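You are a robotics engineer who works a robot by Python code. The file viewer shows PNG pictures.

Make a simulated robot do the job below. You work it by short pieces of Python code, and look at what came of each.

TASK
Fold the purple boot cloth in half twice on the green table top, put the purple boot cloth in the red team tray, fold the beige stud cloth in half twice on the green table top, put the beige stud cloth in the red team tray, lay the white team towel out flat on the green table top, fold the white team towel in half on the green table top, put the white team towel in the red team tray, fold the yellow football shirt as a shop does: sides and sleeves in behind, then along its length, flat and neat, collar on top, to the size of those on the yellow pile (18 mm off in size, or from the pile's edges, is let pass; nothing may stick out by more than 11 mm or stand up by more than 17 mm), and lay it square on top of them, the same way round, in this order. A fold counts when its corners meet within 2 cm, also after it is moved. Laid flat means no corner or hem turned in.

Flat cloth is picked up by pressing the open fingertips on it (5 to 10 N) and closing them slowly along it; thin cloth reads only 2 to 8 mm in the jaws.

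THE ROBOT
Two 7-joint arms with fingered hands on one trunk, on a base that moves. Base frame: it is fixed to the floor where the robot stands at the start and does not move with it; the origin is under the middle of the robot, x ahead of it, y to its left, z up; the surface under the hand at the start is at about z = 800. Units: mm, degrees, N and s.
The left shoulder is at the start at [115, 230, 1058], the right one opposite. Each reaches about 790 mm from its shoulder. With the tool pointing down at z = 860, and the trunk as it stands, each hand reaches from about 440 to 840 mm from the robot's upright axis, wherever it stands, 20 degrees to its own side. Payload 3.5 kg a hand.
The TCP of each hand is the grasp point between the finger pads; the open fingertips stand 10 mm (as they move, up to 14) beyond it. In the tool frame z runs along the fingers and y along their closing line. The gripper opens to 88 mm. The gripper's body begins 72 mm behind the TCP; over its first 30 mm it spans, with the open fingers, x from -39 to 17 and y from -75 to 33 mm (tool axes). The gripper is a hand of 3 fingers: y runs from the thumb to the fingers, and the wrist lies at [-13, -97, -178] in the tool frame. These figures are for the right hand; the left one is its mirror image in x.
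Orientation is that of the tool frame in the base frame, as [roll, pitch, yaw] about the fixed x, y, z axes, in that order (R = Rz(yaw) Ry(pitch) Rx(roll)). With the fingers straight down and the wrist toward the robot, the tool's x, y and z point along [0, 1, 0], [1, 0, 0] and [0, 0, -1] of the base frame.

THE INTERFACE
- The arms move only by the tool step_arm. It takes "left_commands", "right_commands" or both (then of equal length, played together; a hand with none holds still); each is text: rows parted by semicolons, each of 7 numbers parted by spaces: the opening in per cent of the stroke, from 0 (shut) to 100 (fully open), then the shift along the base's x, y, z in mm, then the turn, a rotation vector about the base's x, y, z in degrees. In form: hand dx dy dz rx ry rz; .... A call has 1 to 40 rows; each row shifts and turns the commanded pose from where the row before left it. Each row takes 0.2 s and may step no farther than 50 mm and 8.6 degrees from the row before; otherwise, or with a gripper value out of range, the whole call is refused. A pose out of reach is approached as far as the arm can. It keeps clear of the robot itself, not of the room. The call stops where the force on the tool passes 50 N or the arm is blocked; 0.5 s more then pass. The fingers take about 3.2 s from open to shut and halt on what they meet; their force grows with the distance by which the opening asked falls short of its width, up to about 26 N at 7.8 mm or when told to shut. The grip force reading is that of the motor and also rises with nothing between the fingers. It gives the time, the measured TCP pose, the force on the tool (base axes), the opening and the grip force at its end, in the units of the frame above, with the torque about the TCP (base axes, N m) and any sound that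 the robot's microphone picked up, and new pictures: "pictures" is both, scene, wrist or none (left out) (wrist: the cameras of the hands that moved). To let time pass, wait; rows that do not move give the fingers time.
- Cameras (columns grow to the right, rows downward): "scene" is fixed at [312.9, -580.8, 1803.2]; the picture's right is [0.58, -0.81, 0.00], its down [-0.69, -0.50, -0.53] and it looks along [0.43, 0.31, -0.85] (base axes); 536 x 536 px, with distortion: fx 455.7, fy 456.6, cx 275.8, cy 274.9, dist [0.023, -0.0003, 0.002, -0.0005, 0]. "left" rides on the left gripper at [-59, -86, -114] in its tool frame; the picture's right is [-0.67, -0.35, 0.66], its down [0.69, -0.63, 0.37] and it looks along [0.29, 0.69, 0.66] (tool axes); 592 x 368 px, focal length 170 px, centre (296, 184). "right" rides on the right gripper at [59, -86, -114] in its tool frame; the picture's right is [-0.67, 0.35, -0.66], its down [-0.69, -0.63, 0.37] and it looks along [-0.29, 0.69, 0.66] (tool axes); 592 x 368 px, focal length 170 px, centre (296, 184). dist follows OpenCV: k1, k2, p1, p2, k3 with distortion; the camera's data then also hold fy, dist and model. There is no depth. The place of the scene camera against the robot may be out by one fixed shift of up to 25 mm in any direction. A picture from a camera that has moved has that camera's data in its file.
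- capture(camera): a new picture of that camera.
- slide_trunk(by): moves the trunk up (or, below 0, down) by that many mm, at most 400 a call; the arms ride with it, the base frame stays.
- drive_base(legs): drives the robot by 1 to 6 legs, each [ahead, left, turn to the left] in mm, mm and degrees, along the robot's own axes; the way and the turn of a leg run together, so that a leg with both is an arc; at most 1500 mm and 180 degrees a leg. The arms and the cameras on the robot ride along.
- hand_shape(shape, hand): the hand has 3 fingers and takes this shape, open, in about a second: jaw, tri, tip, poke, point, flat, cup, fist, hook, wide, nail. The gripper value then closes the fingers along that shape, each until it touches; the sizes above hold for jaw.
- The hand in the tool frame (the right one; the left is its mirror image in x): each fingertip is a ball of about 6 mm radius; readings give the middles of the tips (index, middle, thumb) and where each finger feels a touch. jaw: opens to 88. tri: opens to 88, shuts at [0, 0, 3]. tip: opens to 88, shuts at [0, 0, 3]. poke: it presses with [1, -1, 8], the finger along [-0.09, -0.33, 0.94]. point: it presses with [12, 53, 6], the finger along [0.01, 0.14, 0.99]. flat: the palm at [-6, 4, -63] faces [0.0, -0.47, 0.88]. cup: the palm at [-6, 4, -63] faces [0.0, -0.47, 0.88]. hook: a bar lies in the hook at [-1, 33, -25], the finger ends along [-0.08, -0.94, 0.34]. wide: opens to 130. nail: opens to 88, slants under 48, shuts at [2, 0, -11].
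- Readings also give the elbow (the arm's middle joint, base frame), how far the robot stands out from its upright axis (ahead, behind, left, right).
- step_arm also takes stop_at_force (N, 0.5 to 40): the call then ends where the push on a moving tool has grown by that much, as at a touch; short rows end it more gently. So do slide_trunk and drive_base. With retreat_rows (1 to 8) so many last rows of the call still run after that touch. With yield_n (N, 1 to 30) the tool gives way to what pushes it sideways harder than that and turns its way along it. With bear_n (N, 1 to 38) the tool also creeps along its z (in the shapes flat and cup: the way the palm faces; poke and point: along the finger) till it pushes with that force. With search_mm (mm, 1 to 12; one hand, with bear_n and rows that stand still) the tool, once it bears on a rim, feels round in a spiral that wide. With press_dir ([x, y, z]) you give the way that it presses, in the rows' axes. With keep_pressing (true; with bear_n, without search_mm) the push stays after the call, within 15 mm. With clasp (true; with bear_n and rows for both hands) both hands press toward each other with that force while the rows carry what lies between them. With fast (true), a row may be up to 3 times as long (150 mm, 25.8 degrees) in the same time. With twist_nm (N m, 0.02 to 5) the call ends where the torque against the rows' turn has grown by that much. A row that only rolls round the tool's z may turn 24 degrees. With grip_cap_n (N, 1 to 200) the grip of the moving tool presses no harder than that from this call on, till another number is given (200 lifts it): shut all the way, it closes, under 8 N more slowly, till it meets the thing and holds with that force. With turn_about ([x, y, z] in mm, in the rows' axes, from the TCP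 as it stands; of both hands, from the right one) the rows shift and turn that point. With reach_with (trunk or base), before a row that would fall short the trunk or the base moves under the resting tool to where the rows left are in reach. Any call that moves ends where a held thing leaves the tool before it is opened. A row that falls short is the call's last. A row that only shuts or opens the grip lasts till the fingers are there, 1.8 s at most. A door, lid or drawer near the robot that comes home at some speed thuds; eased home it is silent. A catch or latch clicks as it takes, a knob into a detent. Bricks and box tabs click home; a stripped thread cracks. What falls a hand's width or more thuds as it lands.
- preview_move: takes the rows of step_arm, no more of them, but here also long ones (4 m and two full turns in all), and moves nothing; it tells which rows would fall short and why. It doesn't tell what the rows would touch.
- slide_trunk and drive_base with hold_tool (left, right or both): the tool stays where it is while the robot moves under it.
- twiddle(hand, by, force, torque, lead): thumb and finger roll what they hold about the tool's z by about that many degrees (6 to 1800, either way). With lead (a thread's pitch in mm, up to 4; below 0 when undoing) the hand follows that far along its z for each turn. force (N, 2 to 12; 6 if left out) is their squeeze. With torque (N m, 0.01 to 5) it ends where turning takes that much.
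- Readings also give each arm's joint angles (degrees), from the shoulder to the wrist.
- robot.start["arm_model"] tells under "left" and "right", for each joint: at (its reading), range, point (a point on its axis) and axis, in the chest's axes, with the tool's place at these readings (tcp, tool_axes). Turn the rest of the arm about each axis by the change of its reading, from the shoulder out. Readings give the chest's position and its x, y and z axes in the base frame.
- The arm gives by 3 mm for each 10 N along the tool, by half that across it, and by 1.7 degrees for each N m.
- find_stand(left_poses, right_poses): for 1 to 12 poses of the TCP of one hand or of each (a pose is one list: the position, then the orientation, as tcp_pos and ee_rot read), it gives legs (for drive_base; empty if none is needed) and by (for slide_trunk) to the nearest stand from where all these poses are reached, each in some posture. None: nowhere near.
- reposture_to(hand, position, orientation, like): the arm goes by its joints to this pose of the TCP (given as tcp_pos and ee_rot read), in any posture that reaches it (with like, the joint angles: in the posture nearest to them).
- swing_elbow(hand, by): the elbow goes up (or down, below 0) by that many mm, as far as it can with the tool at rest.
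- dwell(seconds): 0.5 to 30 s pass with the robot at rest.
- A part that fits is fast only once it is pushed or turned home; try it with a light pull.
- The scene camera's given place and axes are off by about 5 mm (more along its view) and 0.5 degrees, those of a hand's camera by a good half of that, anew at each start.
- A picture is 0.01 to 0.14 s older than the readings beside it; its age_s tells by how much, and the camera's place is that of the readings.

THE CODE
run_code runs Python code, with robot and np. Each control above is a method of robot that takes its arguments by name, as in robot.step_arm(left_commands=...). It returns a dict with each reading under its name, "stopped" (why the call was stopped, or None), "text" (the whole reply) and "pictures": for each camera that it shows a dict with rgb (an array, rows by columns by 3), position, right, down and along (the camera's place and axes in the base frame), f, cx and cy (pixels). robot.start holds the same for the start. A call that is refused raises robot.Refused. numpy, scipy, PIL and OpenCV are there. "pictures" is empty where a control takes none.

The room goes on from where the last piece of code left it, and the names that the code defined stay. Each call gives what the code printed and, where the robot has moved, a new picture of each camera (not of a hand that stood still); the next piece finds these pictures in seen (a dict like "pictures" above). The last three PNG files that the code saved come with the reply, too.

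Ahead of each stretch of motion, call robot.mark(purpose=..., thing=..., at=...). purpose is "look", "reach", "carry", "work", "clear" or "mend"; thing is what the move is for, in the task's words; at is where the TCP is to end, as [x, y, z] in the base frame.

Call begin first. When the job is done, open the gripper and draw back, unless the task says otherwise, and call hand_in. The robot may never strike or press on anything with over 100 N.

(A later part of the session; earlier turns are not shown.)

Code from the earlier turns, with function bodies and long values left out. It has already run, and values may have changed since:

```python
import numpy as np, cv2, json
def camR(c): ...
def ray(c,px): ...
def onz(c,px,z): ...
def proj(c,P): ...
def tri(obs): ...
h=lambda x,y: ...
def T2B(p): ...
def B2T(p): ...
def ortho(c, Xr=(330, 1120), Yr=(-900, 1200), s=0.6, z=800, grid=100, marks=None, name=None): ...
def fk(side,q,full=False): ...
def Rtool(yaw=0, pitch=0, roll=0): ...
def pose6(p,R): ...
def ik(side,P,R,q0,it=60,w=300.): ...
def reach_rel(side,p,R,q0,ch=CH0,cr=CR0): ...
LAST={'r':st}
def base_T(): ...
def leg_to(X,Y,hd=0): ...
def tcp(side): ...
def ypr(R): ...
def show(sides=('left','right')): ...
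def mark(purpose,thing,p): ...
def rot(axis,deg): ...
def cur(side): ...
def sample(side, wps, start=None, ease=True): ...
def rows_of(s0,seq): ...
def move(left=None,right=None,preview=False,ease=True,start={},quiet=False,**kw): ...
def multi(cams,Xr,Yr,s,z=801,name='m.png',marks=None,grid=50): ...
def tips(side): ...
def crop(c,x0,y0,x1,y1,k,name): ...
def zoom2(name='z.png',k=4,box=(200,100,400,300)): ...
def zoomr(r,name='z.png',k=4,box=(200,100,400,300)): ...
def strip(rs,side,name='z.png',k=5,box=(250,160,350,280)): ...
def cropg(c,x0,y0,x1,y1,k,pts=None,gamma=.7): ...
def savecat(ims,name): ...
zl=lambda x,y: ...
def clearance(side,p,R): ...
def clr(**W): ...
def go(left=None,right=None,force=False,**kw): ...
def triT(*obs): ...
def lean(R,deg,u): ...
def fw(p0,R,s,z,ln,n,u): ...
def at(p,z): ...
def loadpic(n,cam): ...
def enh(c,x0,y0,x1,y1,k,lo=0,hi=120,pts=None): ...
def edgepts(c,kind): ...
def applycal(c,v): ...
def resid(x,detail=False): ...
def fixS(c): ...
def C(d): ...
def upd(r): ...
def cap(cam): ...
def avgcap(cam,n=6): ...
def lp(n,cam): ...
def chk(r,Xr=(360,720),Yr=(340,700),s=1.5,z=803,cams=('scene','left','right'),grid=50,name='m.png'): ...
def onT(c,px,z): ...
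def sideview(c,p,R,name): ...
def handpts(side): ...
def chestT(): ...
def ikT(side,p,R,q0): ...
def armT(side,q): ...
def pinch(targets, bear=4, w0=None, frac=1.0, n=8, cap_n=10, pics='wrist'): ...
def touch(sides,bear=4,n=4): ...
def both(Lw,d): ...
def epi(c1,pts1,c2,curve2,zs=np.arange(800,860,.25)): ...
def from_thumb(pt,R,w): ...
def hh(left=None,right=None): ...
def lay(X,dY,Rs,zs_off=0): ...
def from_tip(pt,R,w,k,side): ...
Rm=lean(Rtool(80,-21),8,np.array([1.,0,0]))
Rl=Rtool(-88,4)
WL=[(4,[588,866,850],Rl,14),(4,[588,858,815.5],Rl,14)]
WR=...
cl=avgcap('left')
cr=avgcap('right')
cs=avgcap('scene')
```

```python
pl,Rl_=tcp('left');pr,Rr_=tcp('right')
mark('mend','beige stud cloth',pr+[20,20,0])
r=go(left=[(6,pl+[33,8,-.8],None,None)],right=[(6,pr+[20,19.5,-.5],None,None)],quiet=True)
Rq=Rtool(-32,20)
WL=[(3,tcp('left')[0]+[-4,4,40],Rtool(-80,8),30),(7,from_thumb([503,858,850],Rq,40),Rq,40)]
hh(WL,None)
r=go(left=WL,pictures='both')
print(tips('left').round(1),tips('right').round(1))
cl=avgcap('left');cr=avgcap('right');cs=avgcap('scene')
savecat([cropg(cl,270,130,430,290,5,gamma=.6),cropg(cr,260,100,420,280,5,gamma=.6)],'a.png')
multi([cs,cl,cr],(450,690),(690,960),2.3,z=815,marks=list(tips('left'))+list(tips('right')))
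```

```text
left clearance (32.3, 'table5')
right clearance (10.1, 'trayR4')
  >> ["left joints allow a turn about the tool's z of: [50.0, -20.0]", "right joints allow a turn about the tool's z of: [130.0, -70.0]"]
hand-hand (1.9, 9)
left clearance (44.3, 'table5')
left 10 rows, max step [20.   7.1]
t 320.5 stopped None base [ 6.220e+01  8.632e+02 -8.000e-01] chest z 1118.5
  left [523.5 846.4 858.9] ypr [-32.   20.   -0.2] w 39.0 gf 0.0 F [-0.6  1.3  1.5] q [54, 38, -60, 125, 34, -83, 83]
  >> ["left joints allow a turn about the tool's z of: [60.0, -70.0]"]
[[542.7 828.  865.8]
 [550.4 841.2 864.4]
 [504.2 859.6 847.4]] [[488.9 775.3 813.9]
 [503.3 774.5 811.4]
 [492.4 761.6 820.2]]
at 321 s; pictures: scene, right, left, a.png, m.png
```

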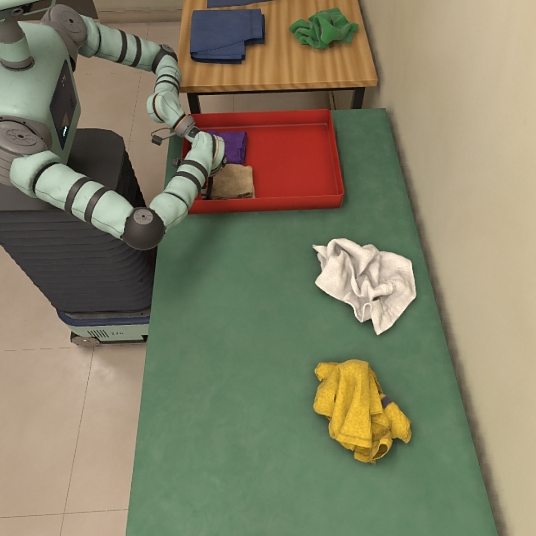

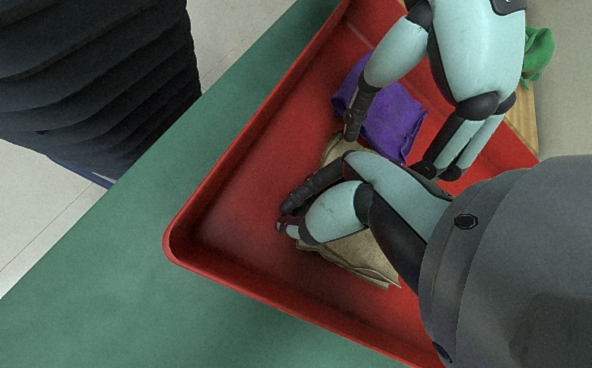

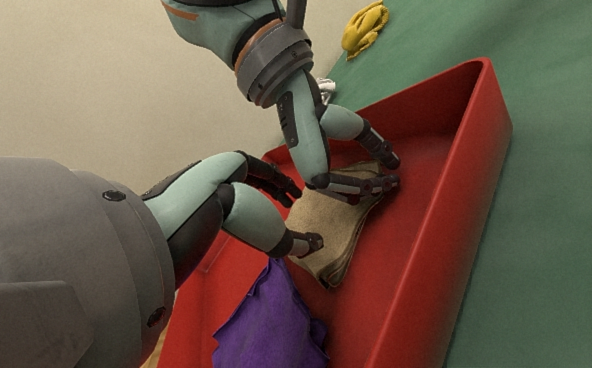

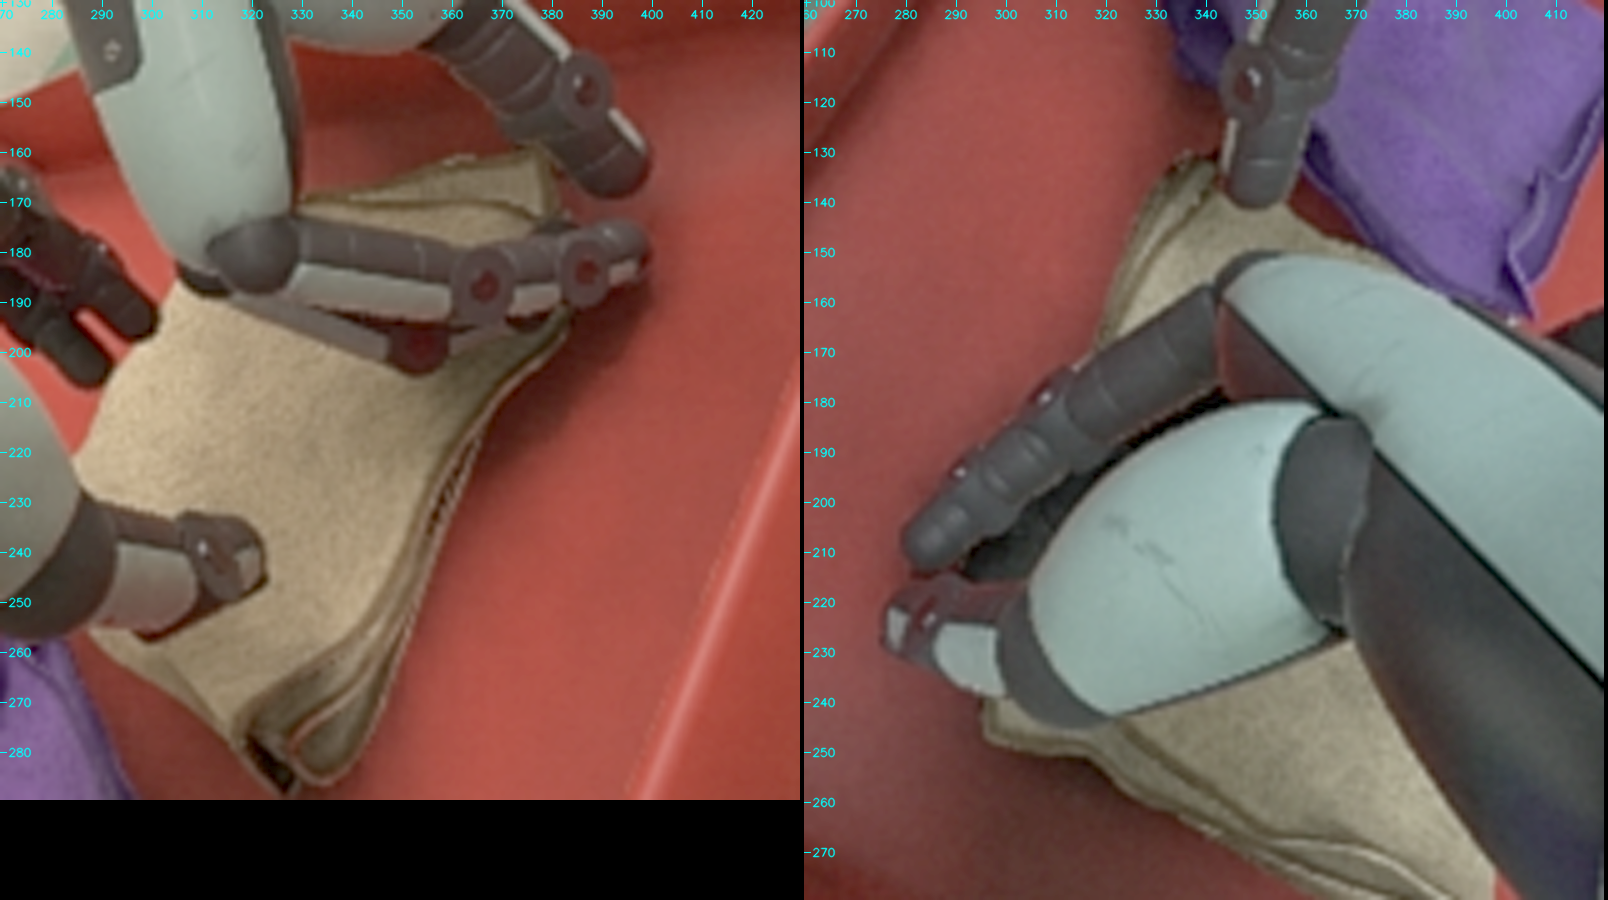

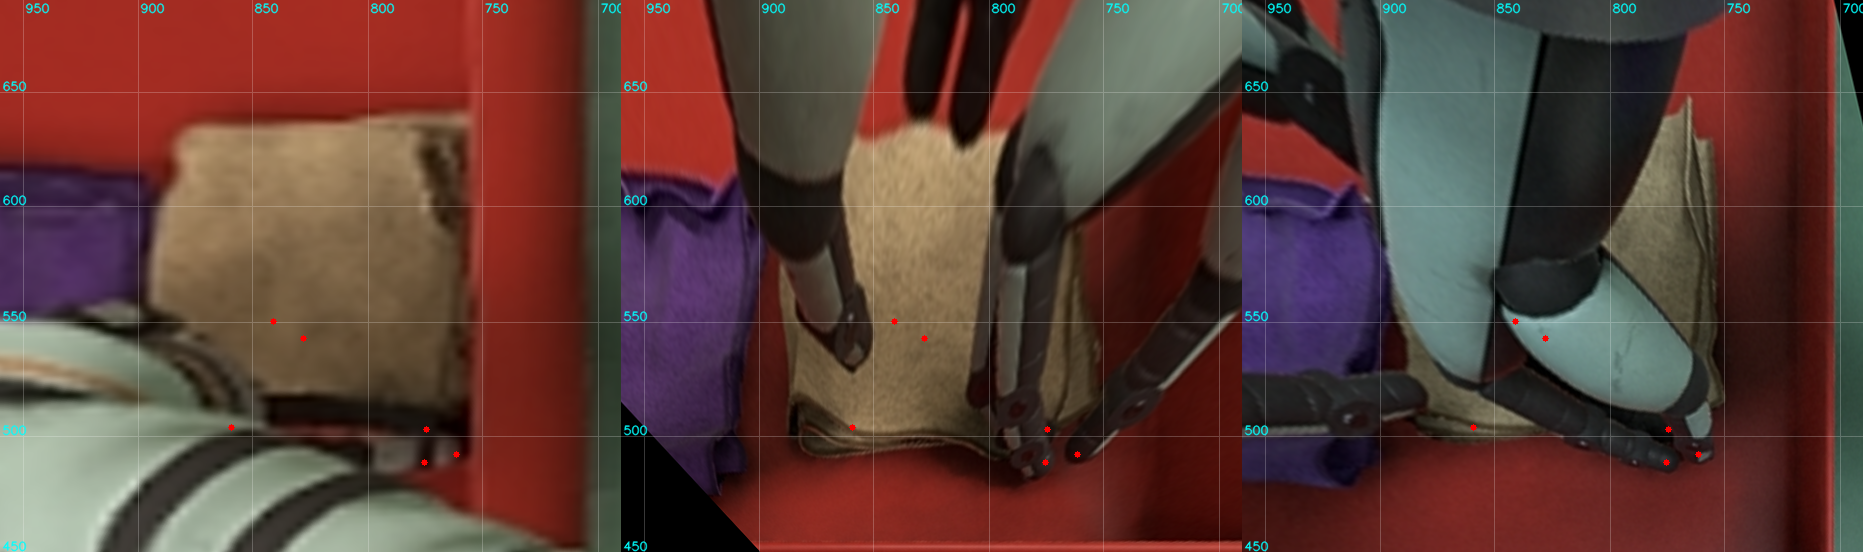

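```python
savecat([cropg(cl,305,215,375,295,11,gamma=.6),cropg(cr,310,122,360,180,15,gamma=.6)],'a.png')
print('outer');Eo=epi(cl,[(317,275),(322,270),(332,264),(341,257),(347,245),(351,232)],cr,[(341.5,131),(339,137),(333,145),(327,154),(323,163),(320,169)],zs=np.arange(803,840,.25))
print('inner');Ei=epi(cl,[(329,279),(333,275),(340,269),(346,261),(351,248)],cr,[(335.5,130.5),(331,135),(326.5,143),(323,152),(320,161),(317.5,168)],zs=np.arange(803,840,.25))
```

```text
outer
(317, 275) [507.6 882.1 824.2] 4.06
(322, 270) [503.6 876.1 825.8] 0.2
(332, 264) [506.1 868.3 816.2] 0.13
(341, 257) [506.3 859.3 810.2] 0.1
(347, 245) [505.5 847.5 811. ] 0.11
(351, 232) [504.2 836.  815. ] 0.02
inner
(329, 279) [500.2 879.2 818. ] 0.52
(333, 275) [498.8 874.8 817.5] 0.07
(340, 269) [498.5 868.  813.8] 0.03
(346, 261) [499.6 860.  810.2] 0.05
(351, 248) [500.8 848.3 810.2] 0.06
at 321 s; pictures: a.png
```

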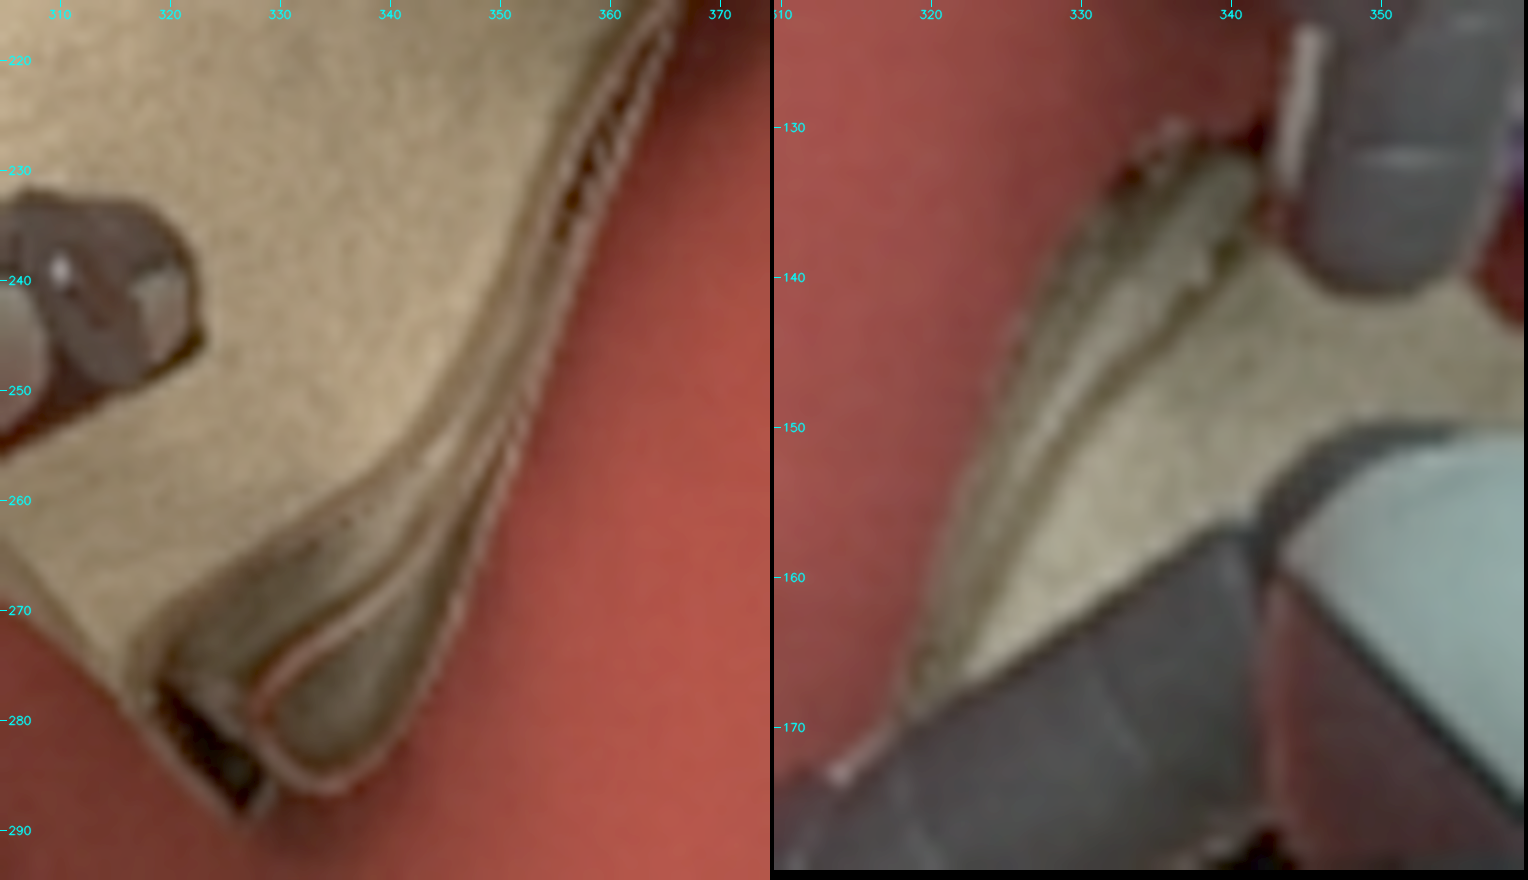

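```python
Rq=Rtool(-24,20)
WL=[(4,from_thumb([500,864,826],Rq,40),Rq,40),(4,from_thumb([500.3,864,809.6],Rq,40),Rq,40)]
hh(WL,None)
mark('mend','beige stud cloth',WL[-1][1])
r=go(left=WL,pictures='wrist')
print(tips('left').round(1),tips('right').round(1))
cl=avgcap('left')
savecat([cropg(cl,270,130,430,290,5,gamma=.6,pts=tips('left')[2:])],'a.png')
```

```text
hand-hand (5.5, 0)
left clearance (20.3, 'trayN2')
left 8 rows, max step [7.6 2. ]
t 322.6 stopped None base [ 6.210e+01  8.633e+02 -8.000e-01] chest z 1118.5
  left [521.2 854.4 823.6] ypr [-24.   20.    0.1] w 39.4 gf 0.0 F [-2.   1.7  8.6] q [49, 34, -62, 122, 26, -88, 90]
  >> ["left joints allow a turn about the tool's z of: [150.0, -70.0]"]
[[542.7 838.9 830.5]
 [548.5 853.  829.2]
 [500.7 864.1 813.2]] [[488.5 775.3 813.6]
 [503.6 773.2 811.5]
 [491.9 761.6 819.9]]
at 323 s; pictures: scene, left, a.png
```

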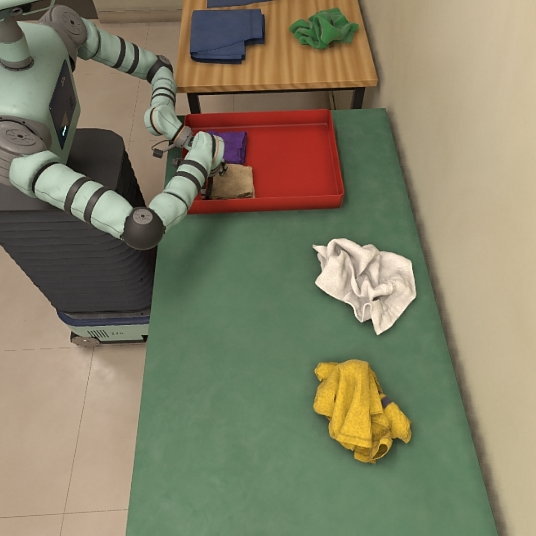

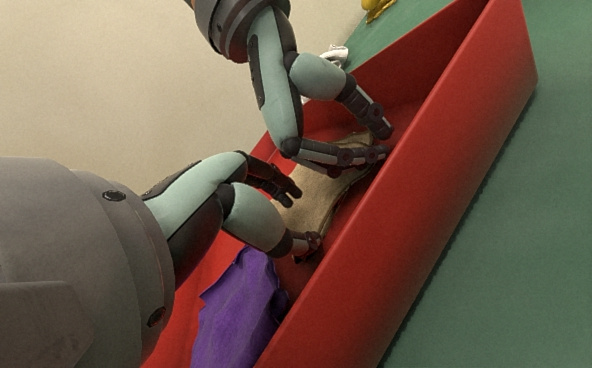

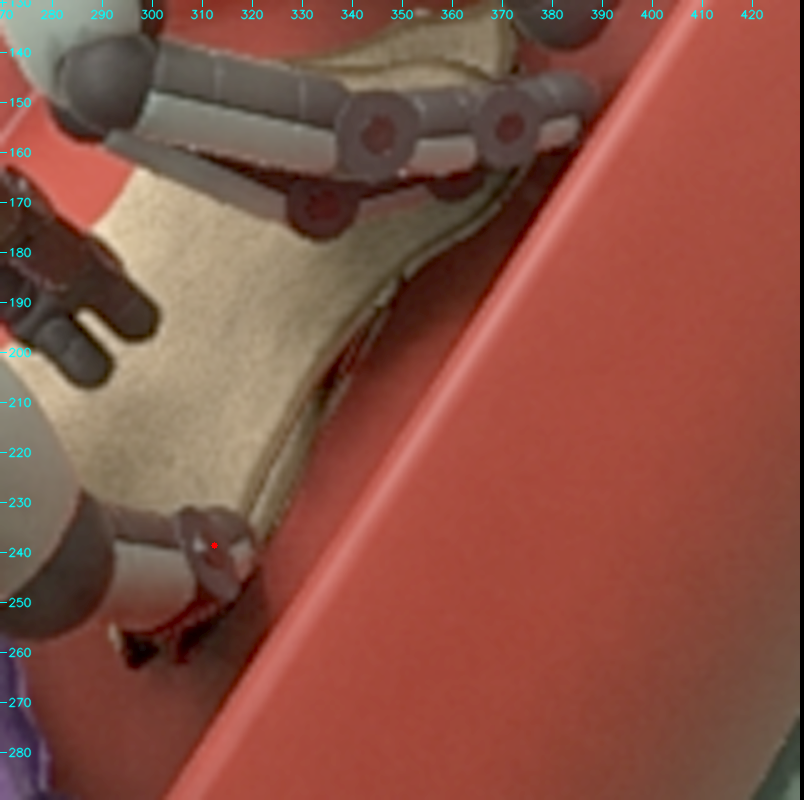

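```python
print([l for l in r['text'].split('\n') if 'touch' in l])
c3_0=onT(cap('right'),(296,247),813);print(c3_0)
pr,Rr_=tcp('right')
mark('mend','beige stud cloth',pr+[5,-14,0])
r=go(right=[(1,pr+[0,0,.5],None,None),(6,pr+[5,-14,.7],None,None)],pictures='wrist')
print(tips('left').round(1),tips('right').round(1))
cl=avgcap('left');cr=avgcap('right')
savecat([cropg(cl,270,110,430,290,5,gamma=.6),cropg(cr,260,100,420,280,5,gamma=.6)],'a.png')
```

```text
[]
[[516.1 750.2 813. ]]
right clearance (13.6, 'trayR4')
right 7 rows, max step [3.6 0. ]
t 324.5 stopped None base [ 6.220e+01  8.632e+02 -8.000e-01] chest z 1118.4
  right [497.7 755.9 818.9] ypr [ 83.4 -22.2   8.8] w 3.5 gf 0.1 F [0.  0.4 2.4] q [72, 47, -67, 102, 112, -88, 12]
  >> ["right joints allow a turn about the tool's z of: [110.0, -70.0]"]
[[543.9 838.7 831. ]
 [549.6 852.8 829.7]
 [501.2 863.8 813.5]] [[492.8 761.6 813.4]
 [507.6 760.1 812.2]
 [496.3 747.9 819.7]]
at 325 s; pictures: scene, right, a.png
```

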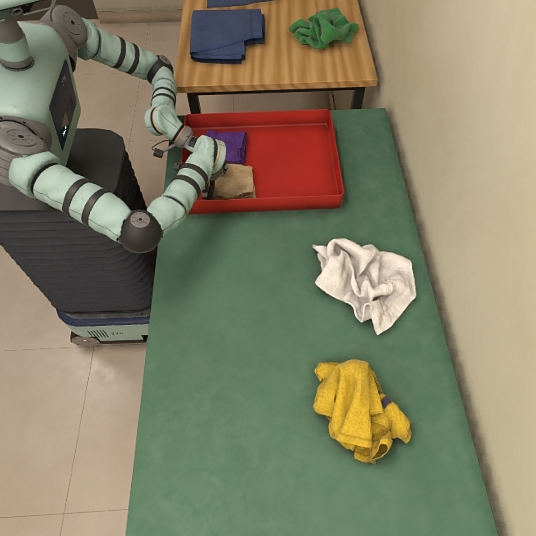

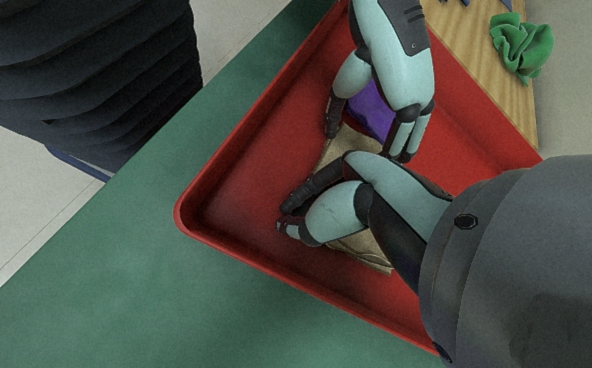

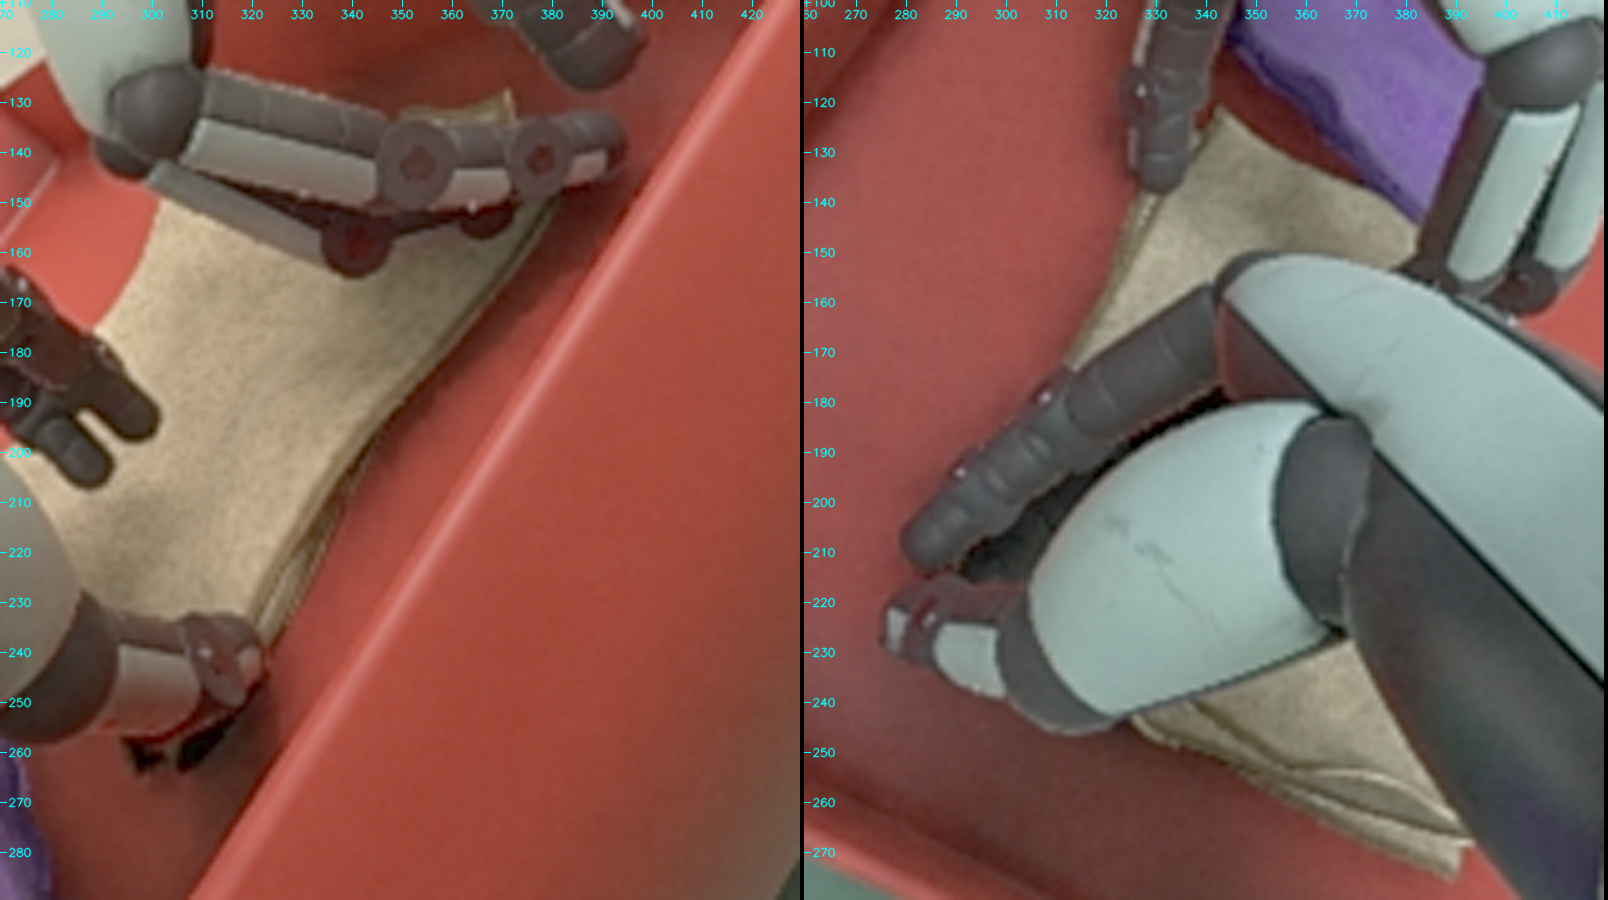

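```python
pr,Rr_=tcp('right')
WR=[(2,pr+[0,0,14],None,None),(4,[512,765,880],Rtool(80,-2),None)]
hh(None,WR)
mark('look','beige stud cloth',WR[-1][1])
r=go(right=WR,pictures='wrist')
cl=avgcap('left');cr=avgcap('right')
savecat([cropg(cl,310,110,400,190,10,gamma=.6),cropg(cr,200,200,310,290,9,gamma=.6)],'a.png')
```

```text
hand-hand (27.4, 0)
right clearance (15.8, 'trayR4')
right 6 rows, max step [16.7  5.5]
t 326.3 stopped None base [ 6.220e+01  8.632e+02 -8.000e-01] chest z 1118.4
  right [512.6 763.8 880.6] ypr [79.8 -2.  -0.1] w 3.5 gf 0.1 F [ 0.2 -1.   0.9] q [64, 56, -53, 113, 106, -73, 3]
  >> ["right joints allow a turn about the tool's z of: [110.0, -90.0]"]
at 326 s; pictures: scene, right, a.png
```

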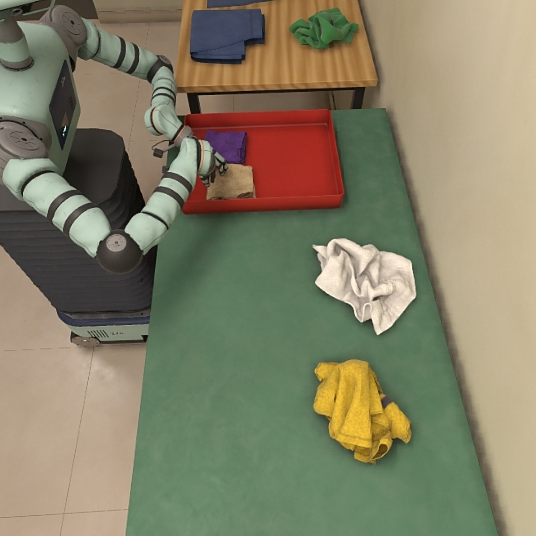

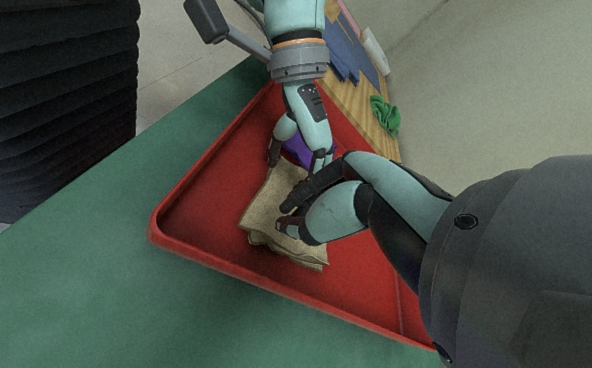

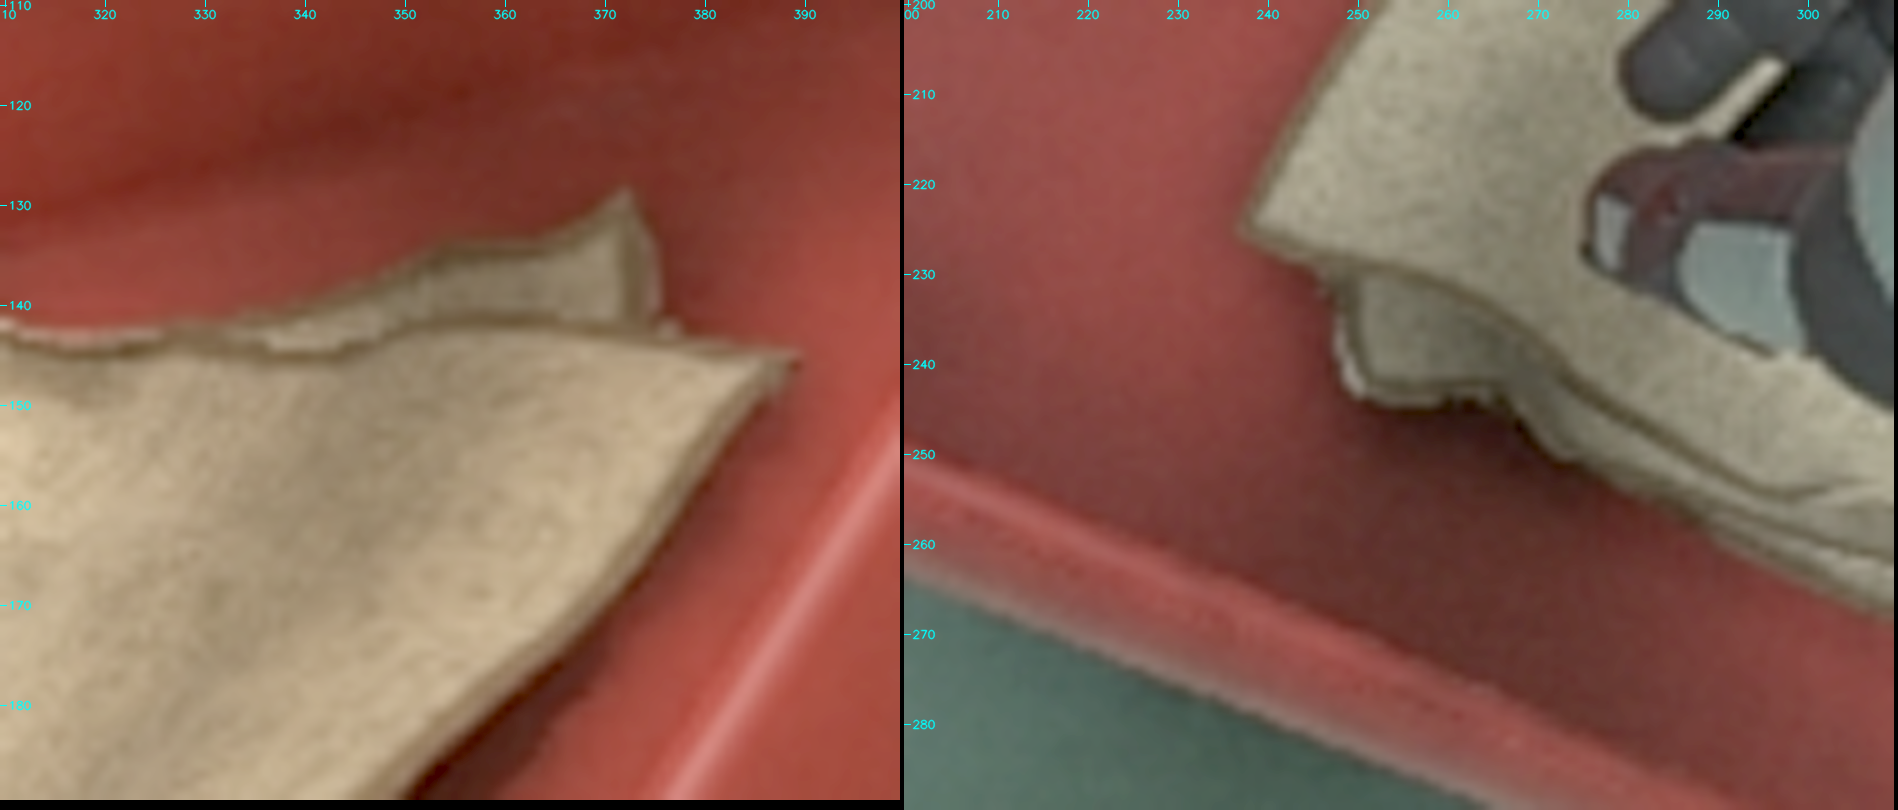

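```python
print('c4',triT((cl,(390,145)),(cr,(236,226))))
print('c3',triT((cl,(372.3,128)),(cr,(249.5,243.5))))
print('c2',triT((cl,(377,141.5)),(cr,(245.5,232))))
print('hem4',epi(cl,[(378,143.5),(368,142),(357,141),(348,143),(343,146),(333,144.5)],cr,[(236,226),(247,228.5),(257,230),(265,234),(273,241),(284,249),(295,255)],zs=np.arange(803,840,.25)))
print(LAST['r']['text'])
```

```text
c4 ([498.4, 761.2, 803.1], [[0.0, -0.0], [0.0, -0.0]])
c3 ([518.1, 748.0, 814.1], [[0.7, -0.1], [0.5, -0.1]])
c2 ([510.7, 759.1, 806.9], [[0.3, -0.1], [0.3, -0.1]])
(378, 143.5) [507.5 762.3 807.5] 0.12
(368, 142) [515.1 763.6 812. ] 0.09
(357, 141) [525.9 764.3 815.8] 0.09
(348, 143) [542.8 763.2 813.2] 0.09
(343, 146) [555.6 763.1 809.2] 0.13
(333, 144.5) [575.6 760.9 811.2] 0.15
hem4 [[507.5 762.3 807.5]
 [515.1 763.6 812. ]
 [525.9 764.3 815.8]
 [542.8 763.2 813.2]
 [555.6 763.1 809.2]
 [575.6 760.9 811.2]]
clock: 326.3
left_tcp_pos: [993.4, 123.0, 825.0]
left_ee_rot: [160.0, -0.1, 14.5]
left_force: [1.1, 0.3, 12.0]
left_ft_torque: [0.0, 0.18, 0.07]
left_grip_width: 40.6
left_finger_force: 0.1
left_shape: jaw
left_fingertips: [[-5.4, 26.8, 2.4], [9.8, 25.9, 3.5], [-0.1, -26.5, 2.9]]
left_joint angles: [49.1, 33.9, -62.2, 122.1, 26.0, -88.5, 90.3]
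left_elbow: [1162.0, 482.0, 921.0]
right_tcp_pos: [916.9, 74.3, 880.6]
right_ee_rot: [-178.0, 0.1, 118.3]
right_force: [-0.7, -0.8, 0.9]
right_ft_torque: [0.0, -0.11, -0.03]
right_grip_width: 3.5
right_finger_force: 0.1
right_shape: jaw
right_fingertips: [[4.9, 6.8, 4.0], [-9.9, 7.4, 2.7], [0.1, -7.8, 2.4]]
right_joint angles: [64.0, 56.5, -52.8, 112.9, 106.1, -72.8, 3.0]
right_elbow: [558.0, -14.0, 1043.0]
right joints allow a turn about the tool's z of: [110.0, -90.0]
trunk travel left (down, up): [-197.0, 257.0]
robot x, y, heading: [714.3, 488.7, -52.3]
stands out: [510.0, 260.0, 410.0, 500.0]
chest position: [728.0, 466.9, 1118.4]
chest axes: [[0.6025, -0.7781, -0.1774], [0.7907, 0.6121, 0.0004], [0.1083, -0.1406, 0.9841]]
at 326 s; pictures: none, as the robot has not moved
```

```python
Yv=np.array([0,1.,0])
Rt=lean(Rtool(14,23),8,Yv);Rt2=lean(Rtool(14,1),4,Yv)
Rl=Rtool(-90,9)
pl,_=tcp('left')
WL=[(3,pl+[0,0,30],None,20),(9,[596,800,868],Rl,3),(5,[596,776,815.3],Rl,3)]
WR=[(3,[505,760,882],None,12),(9,from_thumb([500,764,856],Rt,12),Rt,12),(6,from_thumb([501,764.5,811.0],Rt,12),Rt,12),(5,from_thumb([514.5,761,812.3],Rt,12),Rt,12)]
hh(WL,WR);clr(left=WL,right=WR)
p=move(left=WL,right=WR,preview=True)
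for s,W in (('left',WL+[(5,[655,772,818],Rl,3)]),('right',WR+[(3,from_thumb([514.5,761,812.3],Rt2,12),Rt2,12)])):
    q=np.array(LAST['r'][s+'_joint angles'])
    for w in W:
        if w[2] is not None: q,e=ikT(s,w[1],w[2],q); print(s,q.round(0),round(e,2))
```

```text
hand-hand (29.7, 5)
left clearance (16.5, 'trayR5')
right clearance (13.6, 'trayN3')
left 17 rows, max step [16.7  7.4]
right 23 rows, max step [10.4  7.6]
every row is in reach
left fingertips at the last pose, as now bent (base frame): [[955.0, 4.0, 812.0], [964.0, -7.0, 812.0], [998.0, 33.0, 804.0]]
right fingertips at the last pose, as now bent (base frame): [[934.0, 64.0, 817.0], [926.0, 52.0, 820.0], [919.0, 69.0, 814.0]]
left [ 89.  34. -82.  75. 133. -47. -36.] 0.02
left [ 85.  27. -82.  67. 131. -45. -41.] 0.27
left [ 85.  14. -75.  38. 141. -61. -52.] 0.39
right [  40.   41.  -52.  135.   30. -104.   88.] 0.4
right [ 38.  41. -57. 130.  21. -95.  88.] 0.05
right [ 39.  42. -56. 128.  22. -93.  88.] 0.62
right [  46.   38.  -48.  121.   56. -107.   86.] 0.03
at 326 s; pictures: scene
```

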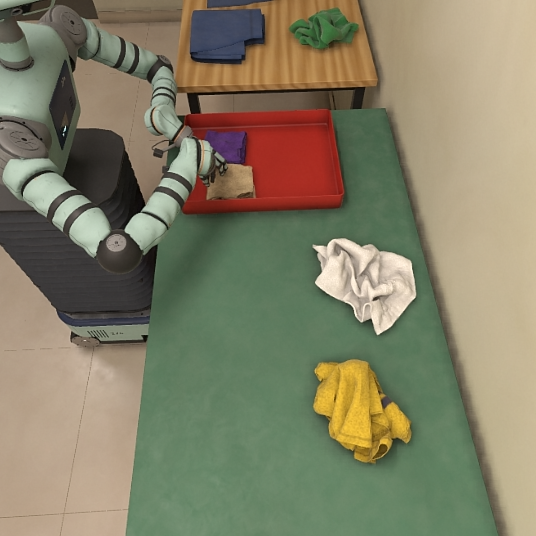

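```python
Rt=lean(Rtool(22,23),7,Yv);Rt2=lean(Rtool(26,2),2,Yv)
WR=[(3,[505,760,882],None,12),(9,from_thumb([500,764,856],Rt,12),Rt,12),(6,from_thumb([501,764.5,811.0],Rt,12),Rt,12),(5,from_thumb([514.5,761,812.3],Rt,12),Rt,12)]
hh(WL,WR)
mark('mend','beige stud cloth',WR[-1][1])
r=go(left=WL,right=WR,pictures='both')
print(tips('left').round(1),tips('right').round(1))
cl=avgcap('left');cr=avgcap('right')
savecat([cropg(cl,270,90,430,250,5,gamma=.6),cropg(cr,220,130,380,290,5,gamma=.6)],'a.png')
```

```text
hand-hand (29.9, 5)
left clearance (16.5, 'trayR5')
right clearance (16.1, 'trayN3')
left 17 rows, max step [16.7  7.4]
right 23 rows, max step [10.4  6.7]
t 331.4 stopped None base [ 6.220e+01  8.632e+02 -8.000e-01] chest z 1119.2
  left [596.3 775.9 817.4] ypr [-89.6   9.3   0.2] w 4.3 gf 0.0 F [ 1.9  0.9 17.5] q [78, 26, -71, 68, 120, -52, -34]
  right [523.  766.4 819.6] ypr [24.3 20.2 -6.7] w 10.9 gf 0.0 F [-1.  -0.3  2.6] q [36, 44, -51, 128, 23, -82, 75]
  >> ["left joints allow a turn about the tool's z of: [40.0, -20.0]", "right joints allow a turn about the tool's z of: [70.0, -70.0]"]
[[589.9 767.3 816. ]
 [605.3 768.4 815.7]
 [595.9 782.4 814.5]] [[532.4 775.3 819.6]
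 [537.1 761.3 821.8]
 [513.  761.1 812.6]]
at 331 s; pictures: scene, right, left, a.png
```

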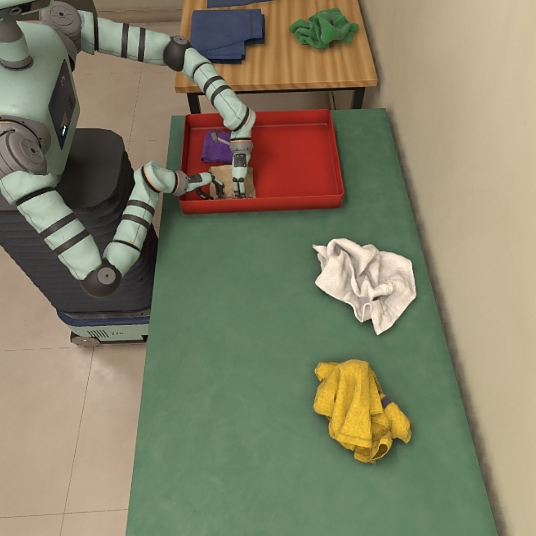

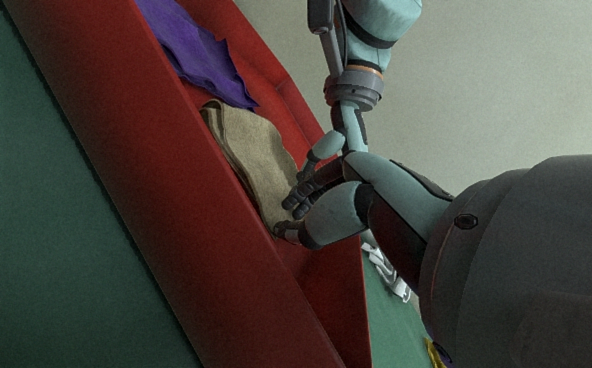

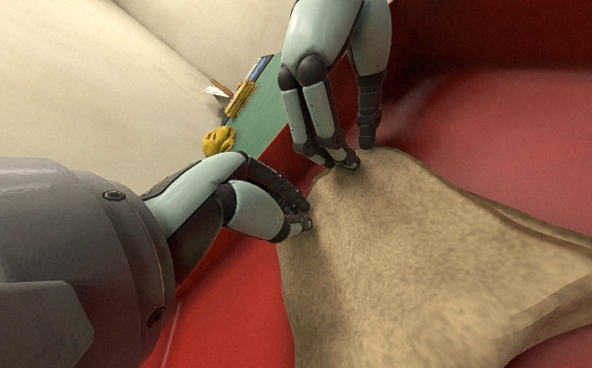

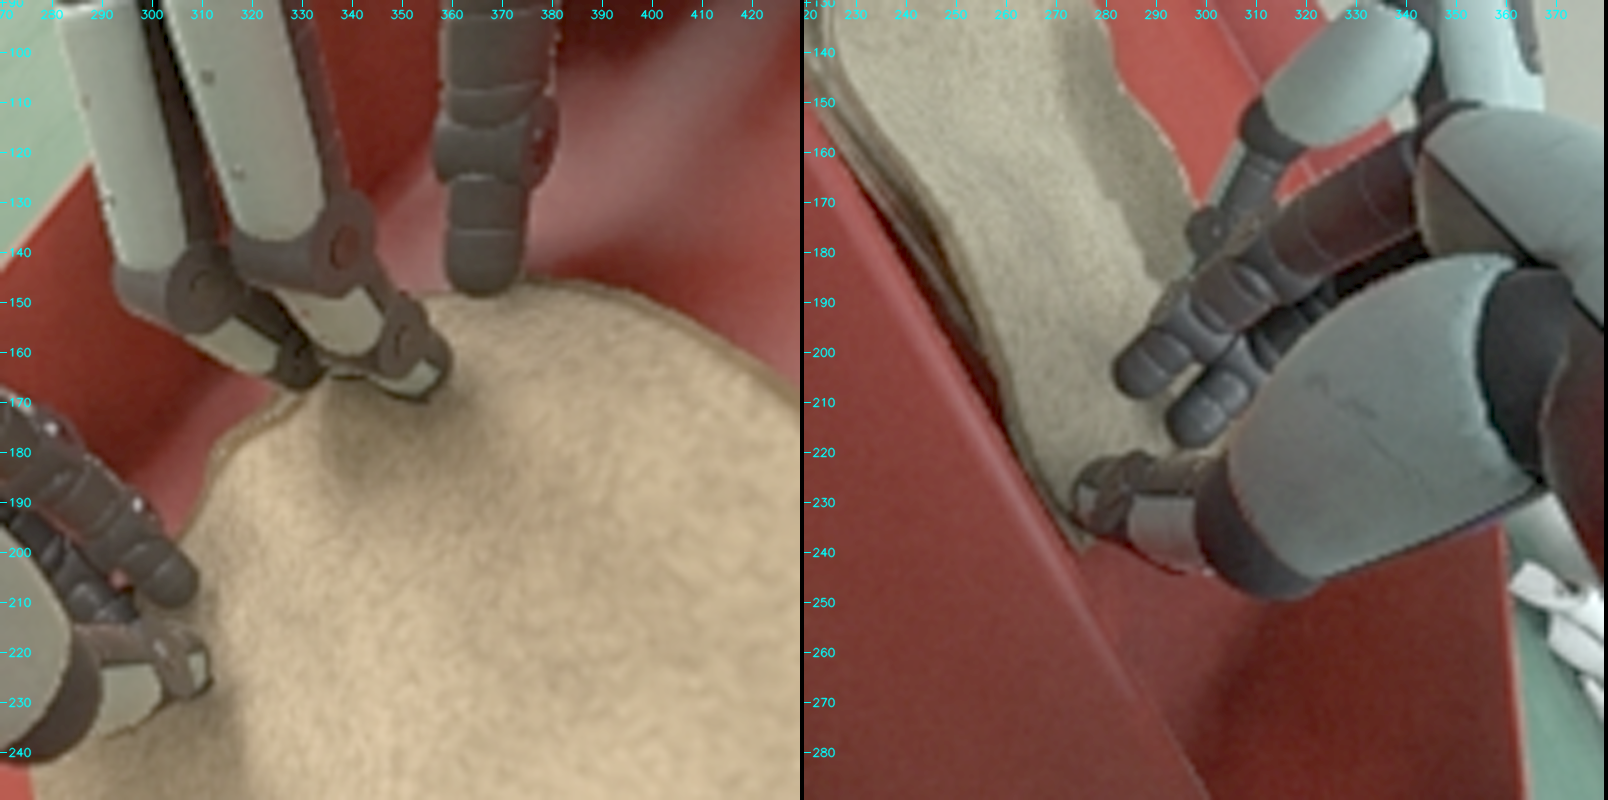

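```python
mark('mend','beige stud cloth',[650,790,862])
r=go(right=[(4,from_thumb([514,761,812.0],Rt2,12),Rt2,12)],left=[(4,[596,776,817.5],Rtool(-90,5),3)])
print(tips('right').round(1))
r=go(left=[(2,[599,775.5,818.3],Rtool(-90,4),3),(8,[657,772,818.6],Rtool(-90,4),3),(3,[648,790,862],Rtool(-86,4),3)])
r=go(right=[(3,[523,764,850],Rtool(34,3),16),(4,[518,764,878],Rtool(62,0),16)],pictures='both')
cl=avgcap('left');cr=avgcap('right');cs=avgcap('scene')
savecat([cropg(cl,290,90,470,270,4,gamma=.6),cropg(cr,220,180,360,310,6,gamma=.6)],'a.png')
```

```text
left clearance (14.4, 'trayR5')
right clearance (18.2, 'trayR3')
left 4 rows, max step [0.1 1.1]
right 4 rows, max step [1.7 5. ]
t 332.7 stopped None base [ 6.220e+01  8.632e+02 -8.000e-01] chest z 1118.1
  left [596.5 774.4 817.4] ypr [-90.4   4.7   0. ] w 4.3 gf 0.1 F [ 2.4 -0.4 14.5] q [82, 25, -74, 67, 119, -55, -30]
  right [524.7 765.7 816.8] ypr [26.1  1.5 -1.8] w 12.1 gf 0.0 F [ 0.9 -0.3  5.4] q [46, 44, -48, 122, 56, -92, 72]
  >> ["left joints allow a turn about the tool's z of: [40.0, -20.0]", "right joints allow a turn about the tool's z of: [80.0, -150.0]"]
[[533.3 775.6 814.5]
 [538.5 762.3 815. ]
 [513.4 760.1 814.2]]
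left clearance (9.9, 'trayR5')
left 13 rows, max step [23.   1.3]
t 335.8 stopped None base [ 6.220e+01  8.632e+02 -8.000e-01] chest z 1118.3
  left [647.6 791.7 855.8] ypr [-85.9   4.   -0.1] w 2.0 gf 0.1 F [ 1.2  1.5 -1.7] q [86, 24, -71, 57, 125, -61, -31]
  >> ["left joints allow a turn about the tool's z of: [20.0, -30.0]"]
right clearance (22.3, 'trayR4')
right 7 rows, max step [14.3  7. ]
t 337.6 stopped None base [ 6.220e+01  8.632e+02 -8.000e-01] chest z 1118.2
  right [518.1 763.3 876. ] ypr [62.3 -0.1  0. ] w 15.2 gf 0.0 F [-1.2 -1.2  1.7] q [56, 54, -45, 118, 90, -77, 26]
  >> ["right joints allow a turn about the tool's z of: [90.0, -120.0]"]
at 338 s; pictures: scene, right, left, a.png
```

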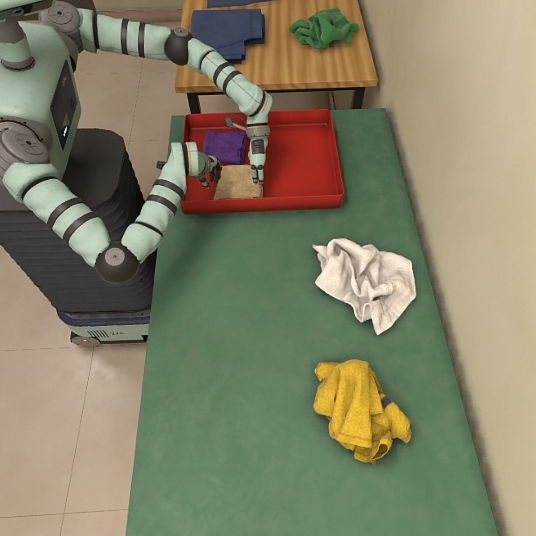

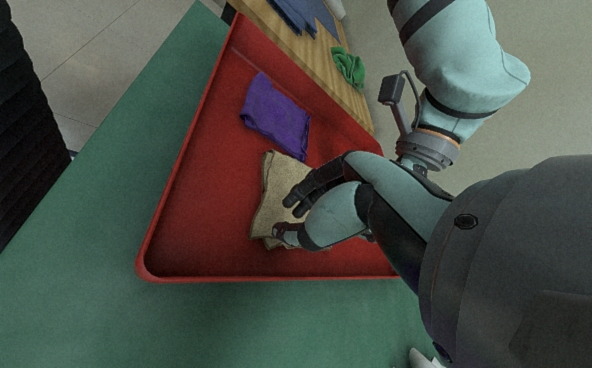

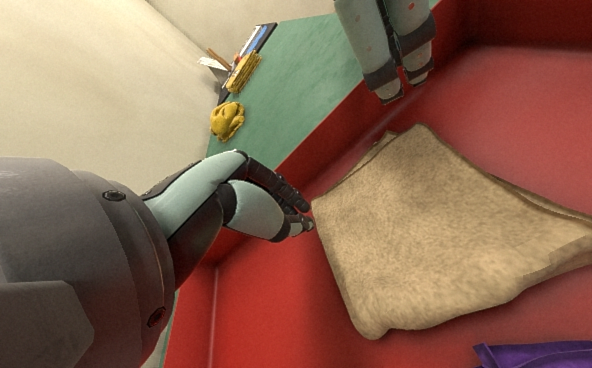

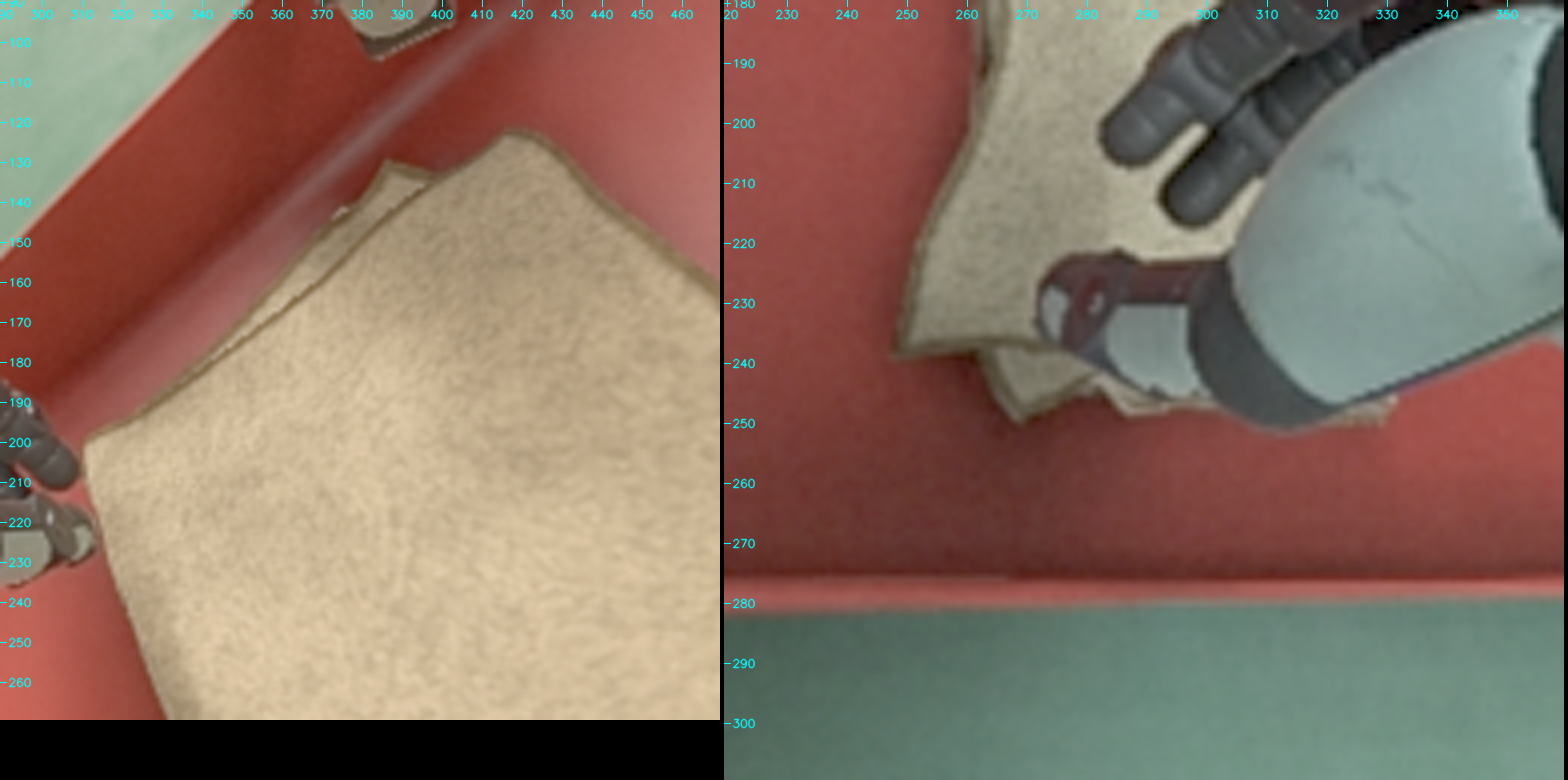

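```python
print('c4',triT((cl,(416.5,121.5)),(cr,(247.5,238.7))))
print('c3',triT((cl,(386,129)),(cr,(268.5,250))))
print('upper spine',triT((cl,(310,200)),(cr,(331.5,246.5))))
multi([cs,cl,cr],(450,690),(690,960),2.3,z=810,marks=list(tips('left'))+list(tips('right')))
```

```text
c4 ([518.0, 753.9, 804.7], [[0.1, -0.0], [0.1, 0.1]])
c3 ([541.0, 743.1, 813.4], [[-0.1, 0.0], [-0.0, -0.0]])
upper spine ([649.6, 756.1, 819.4], [[0.5, 0.1], [0.4, 0.2]])
at 338 s; pictures: m.png
```

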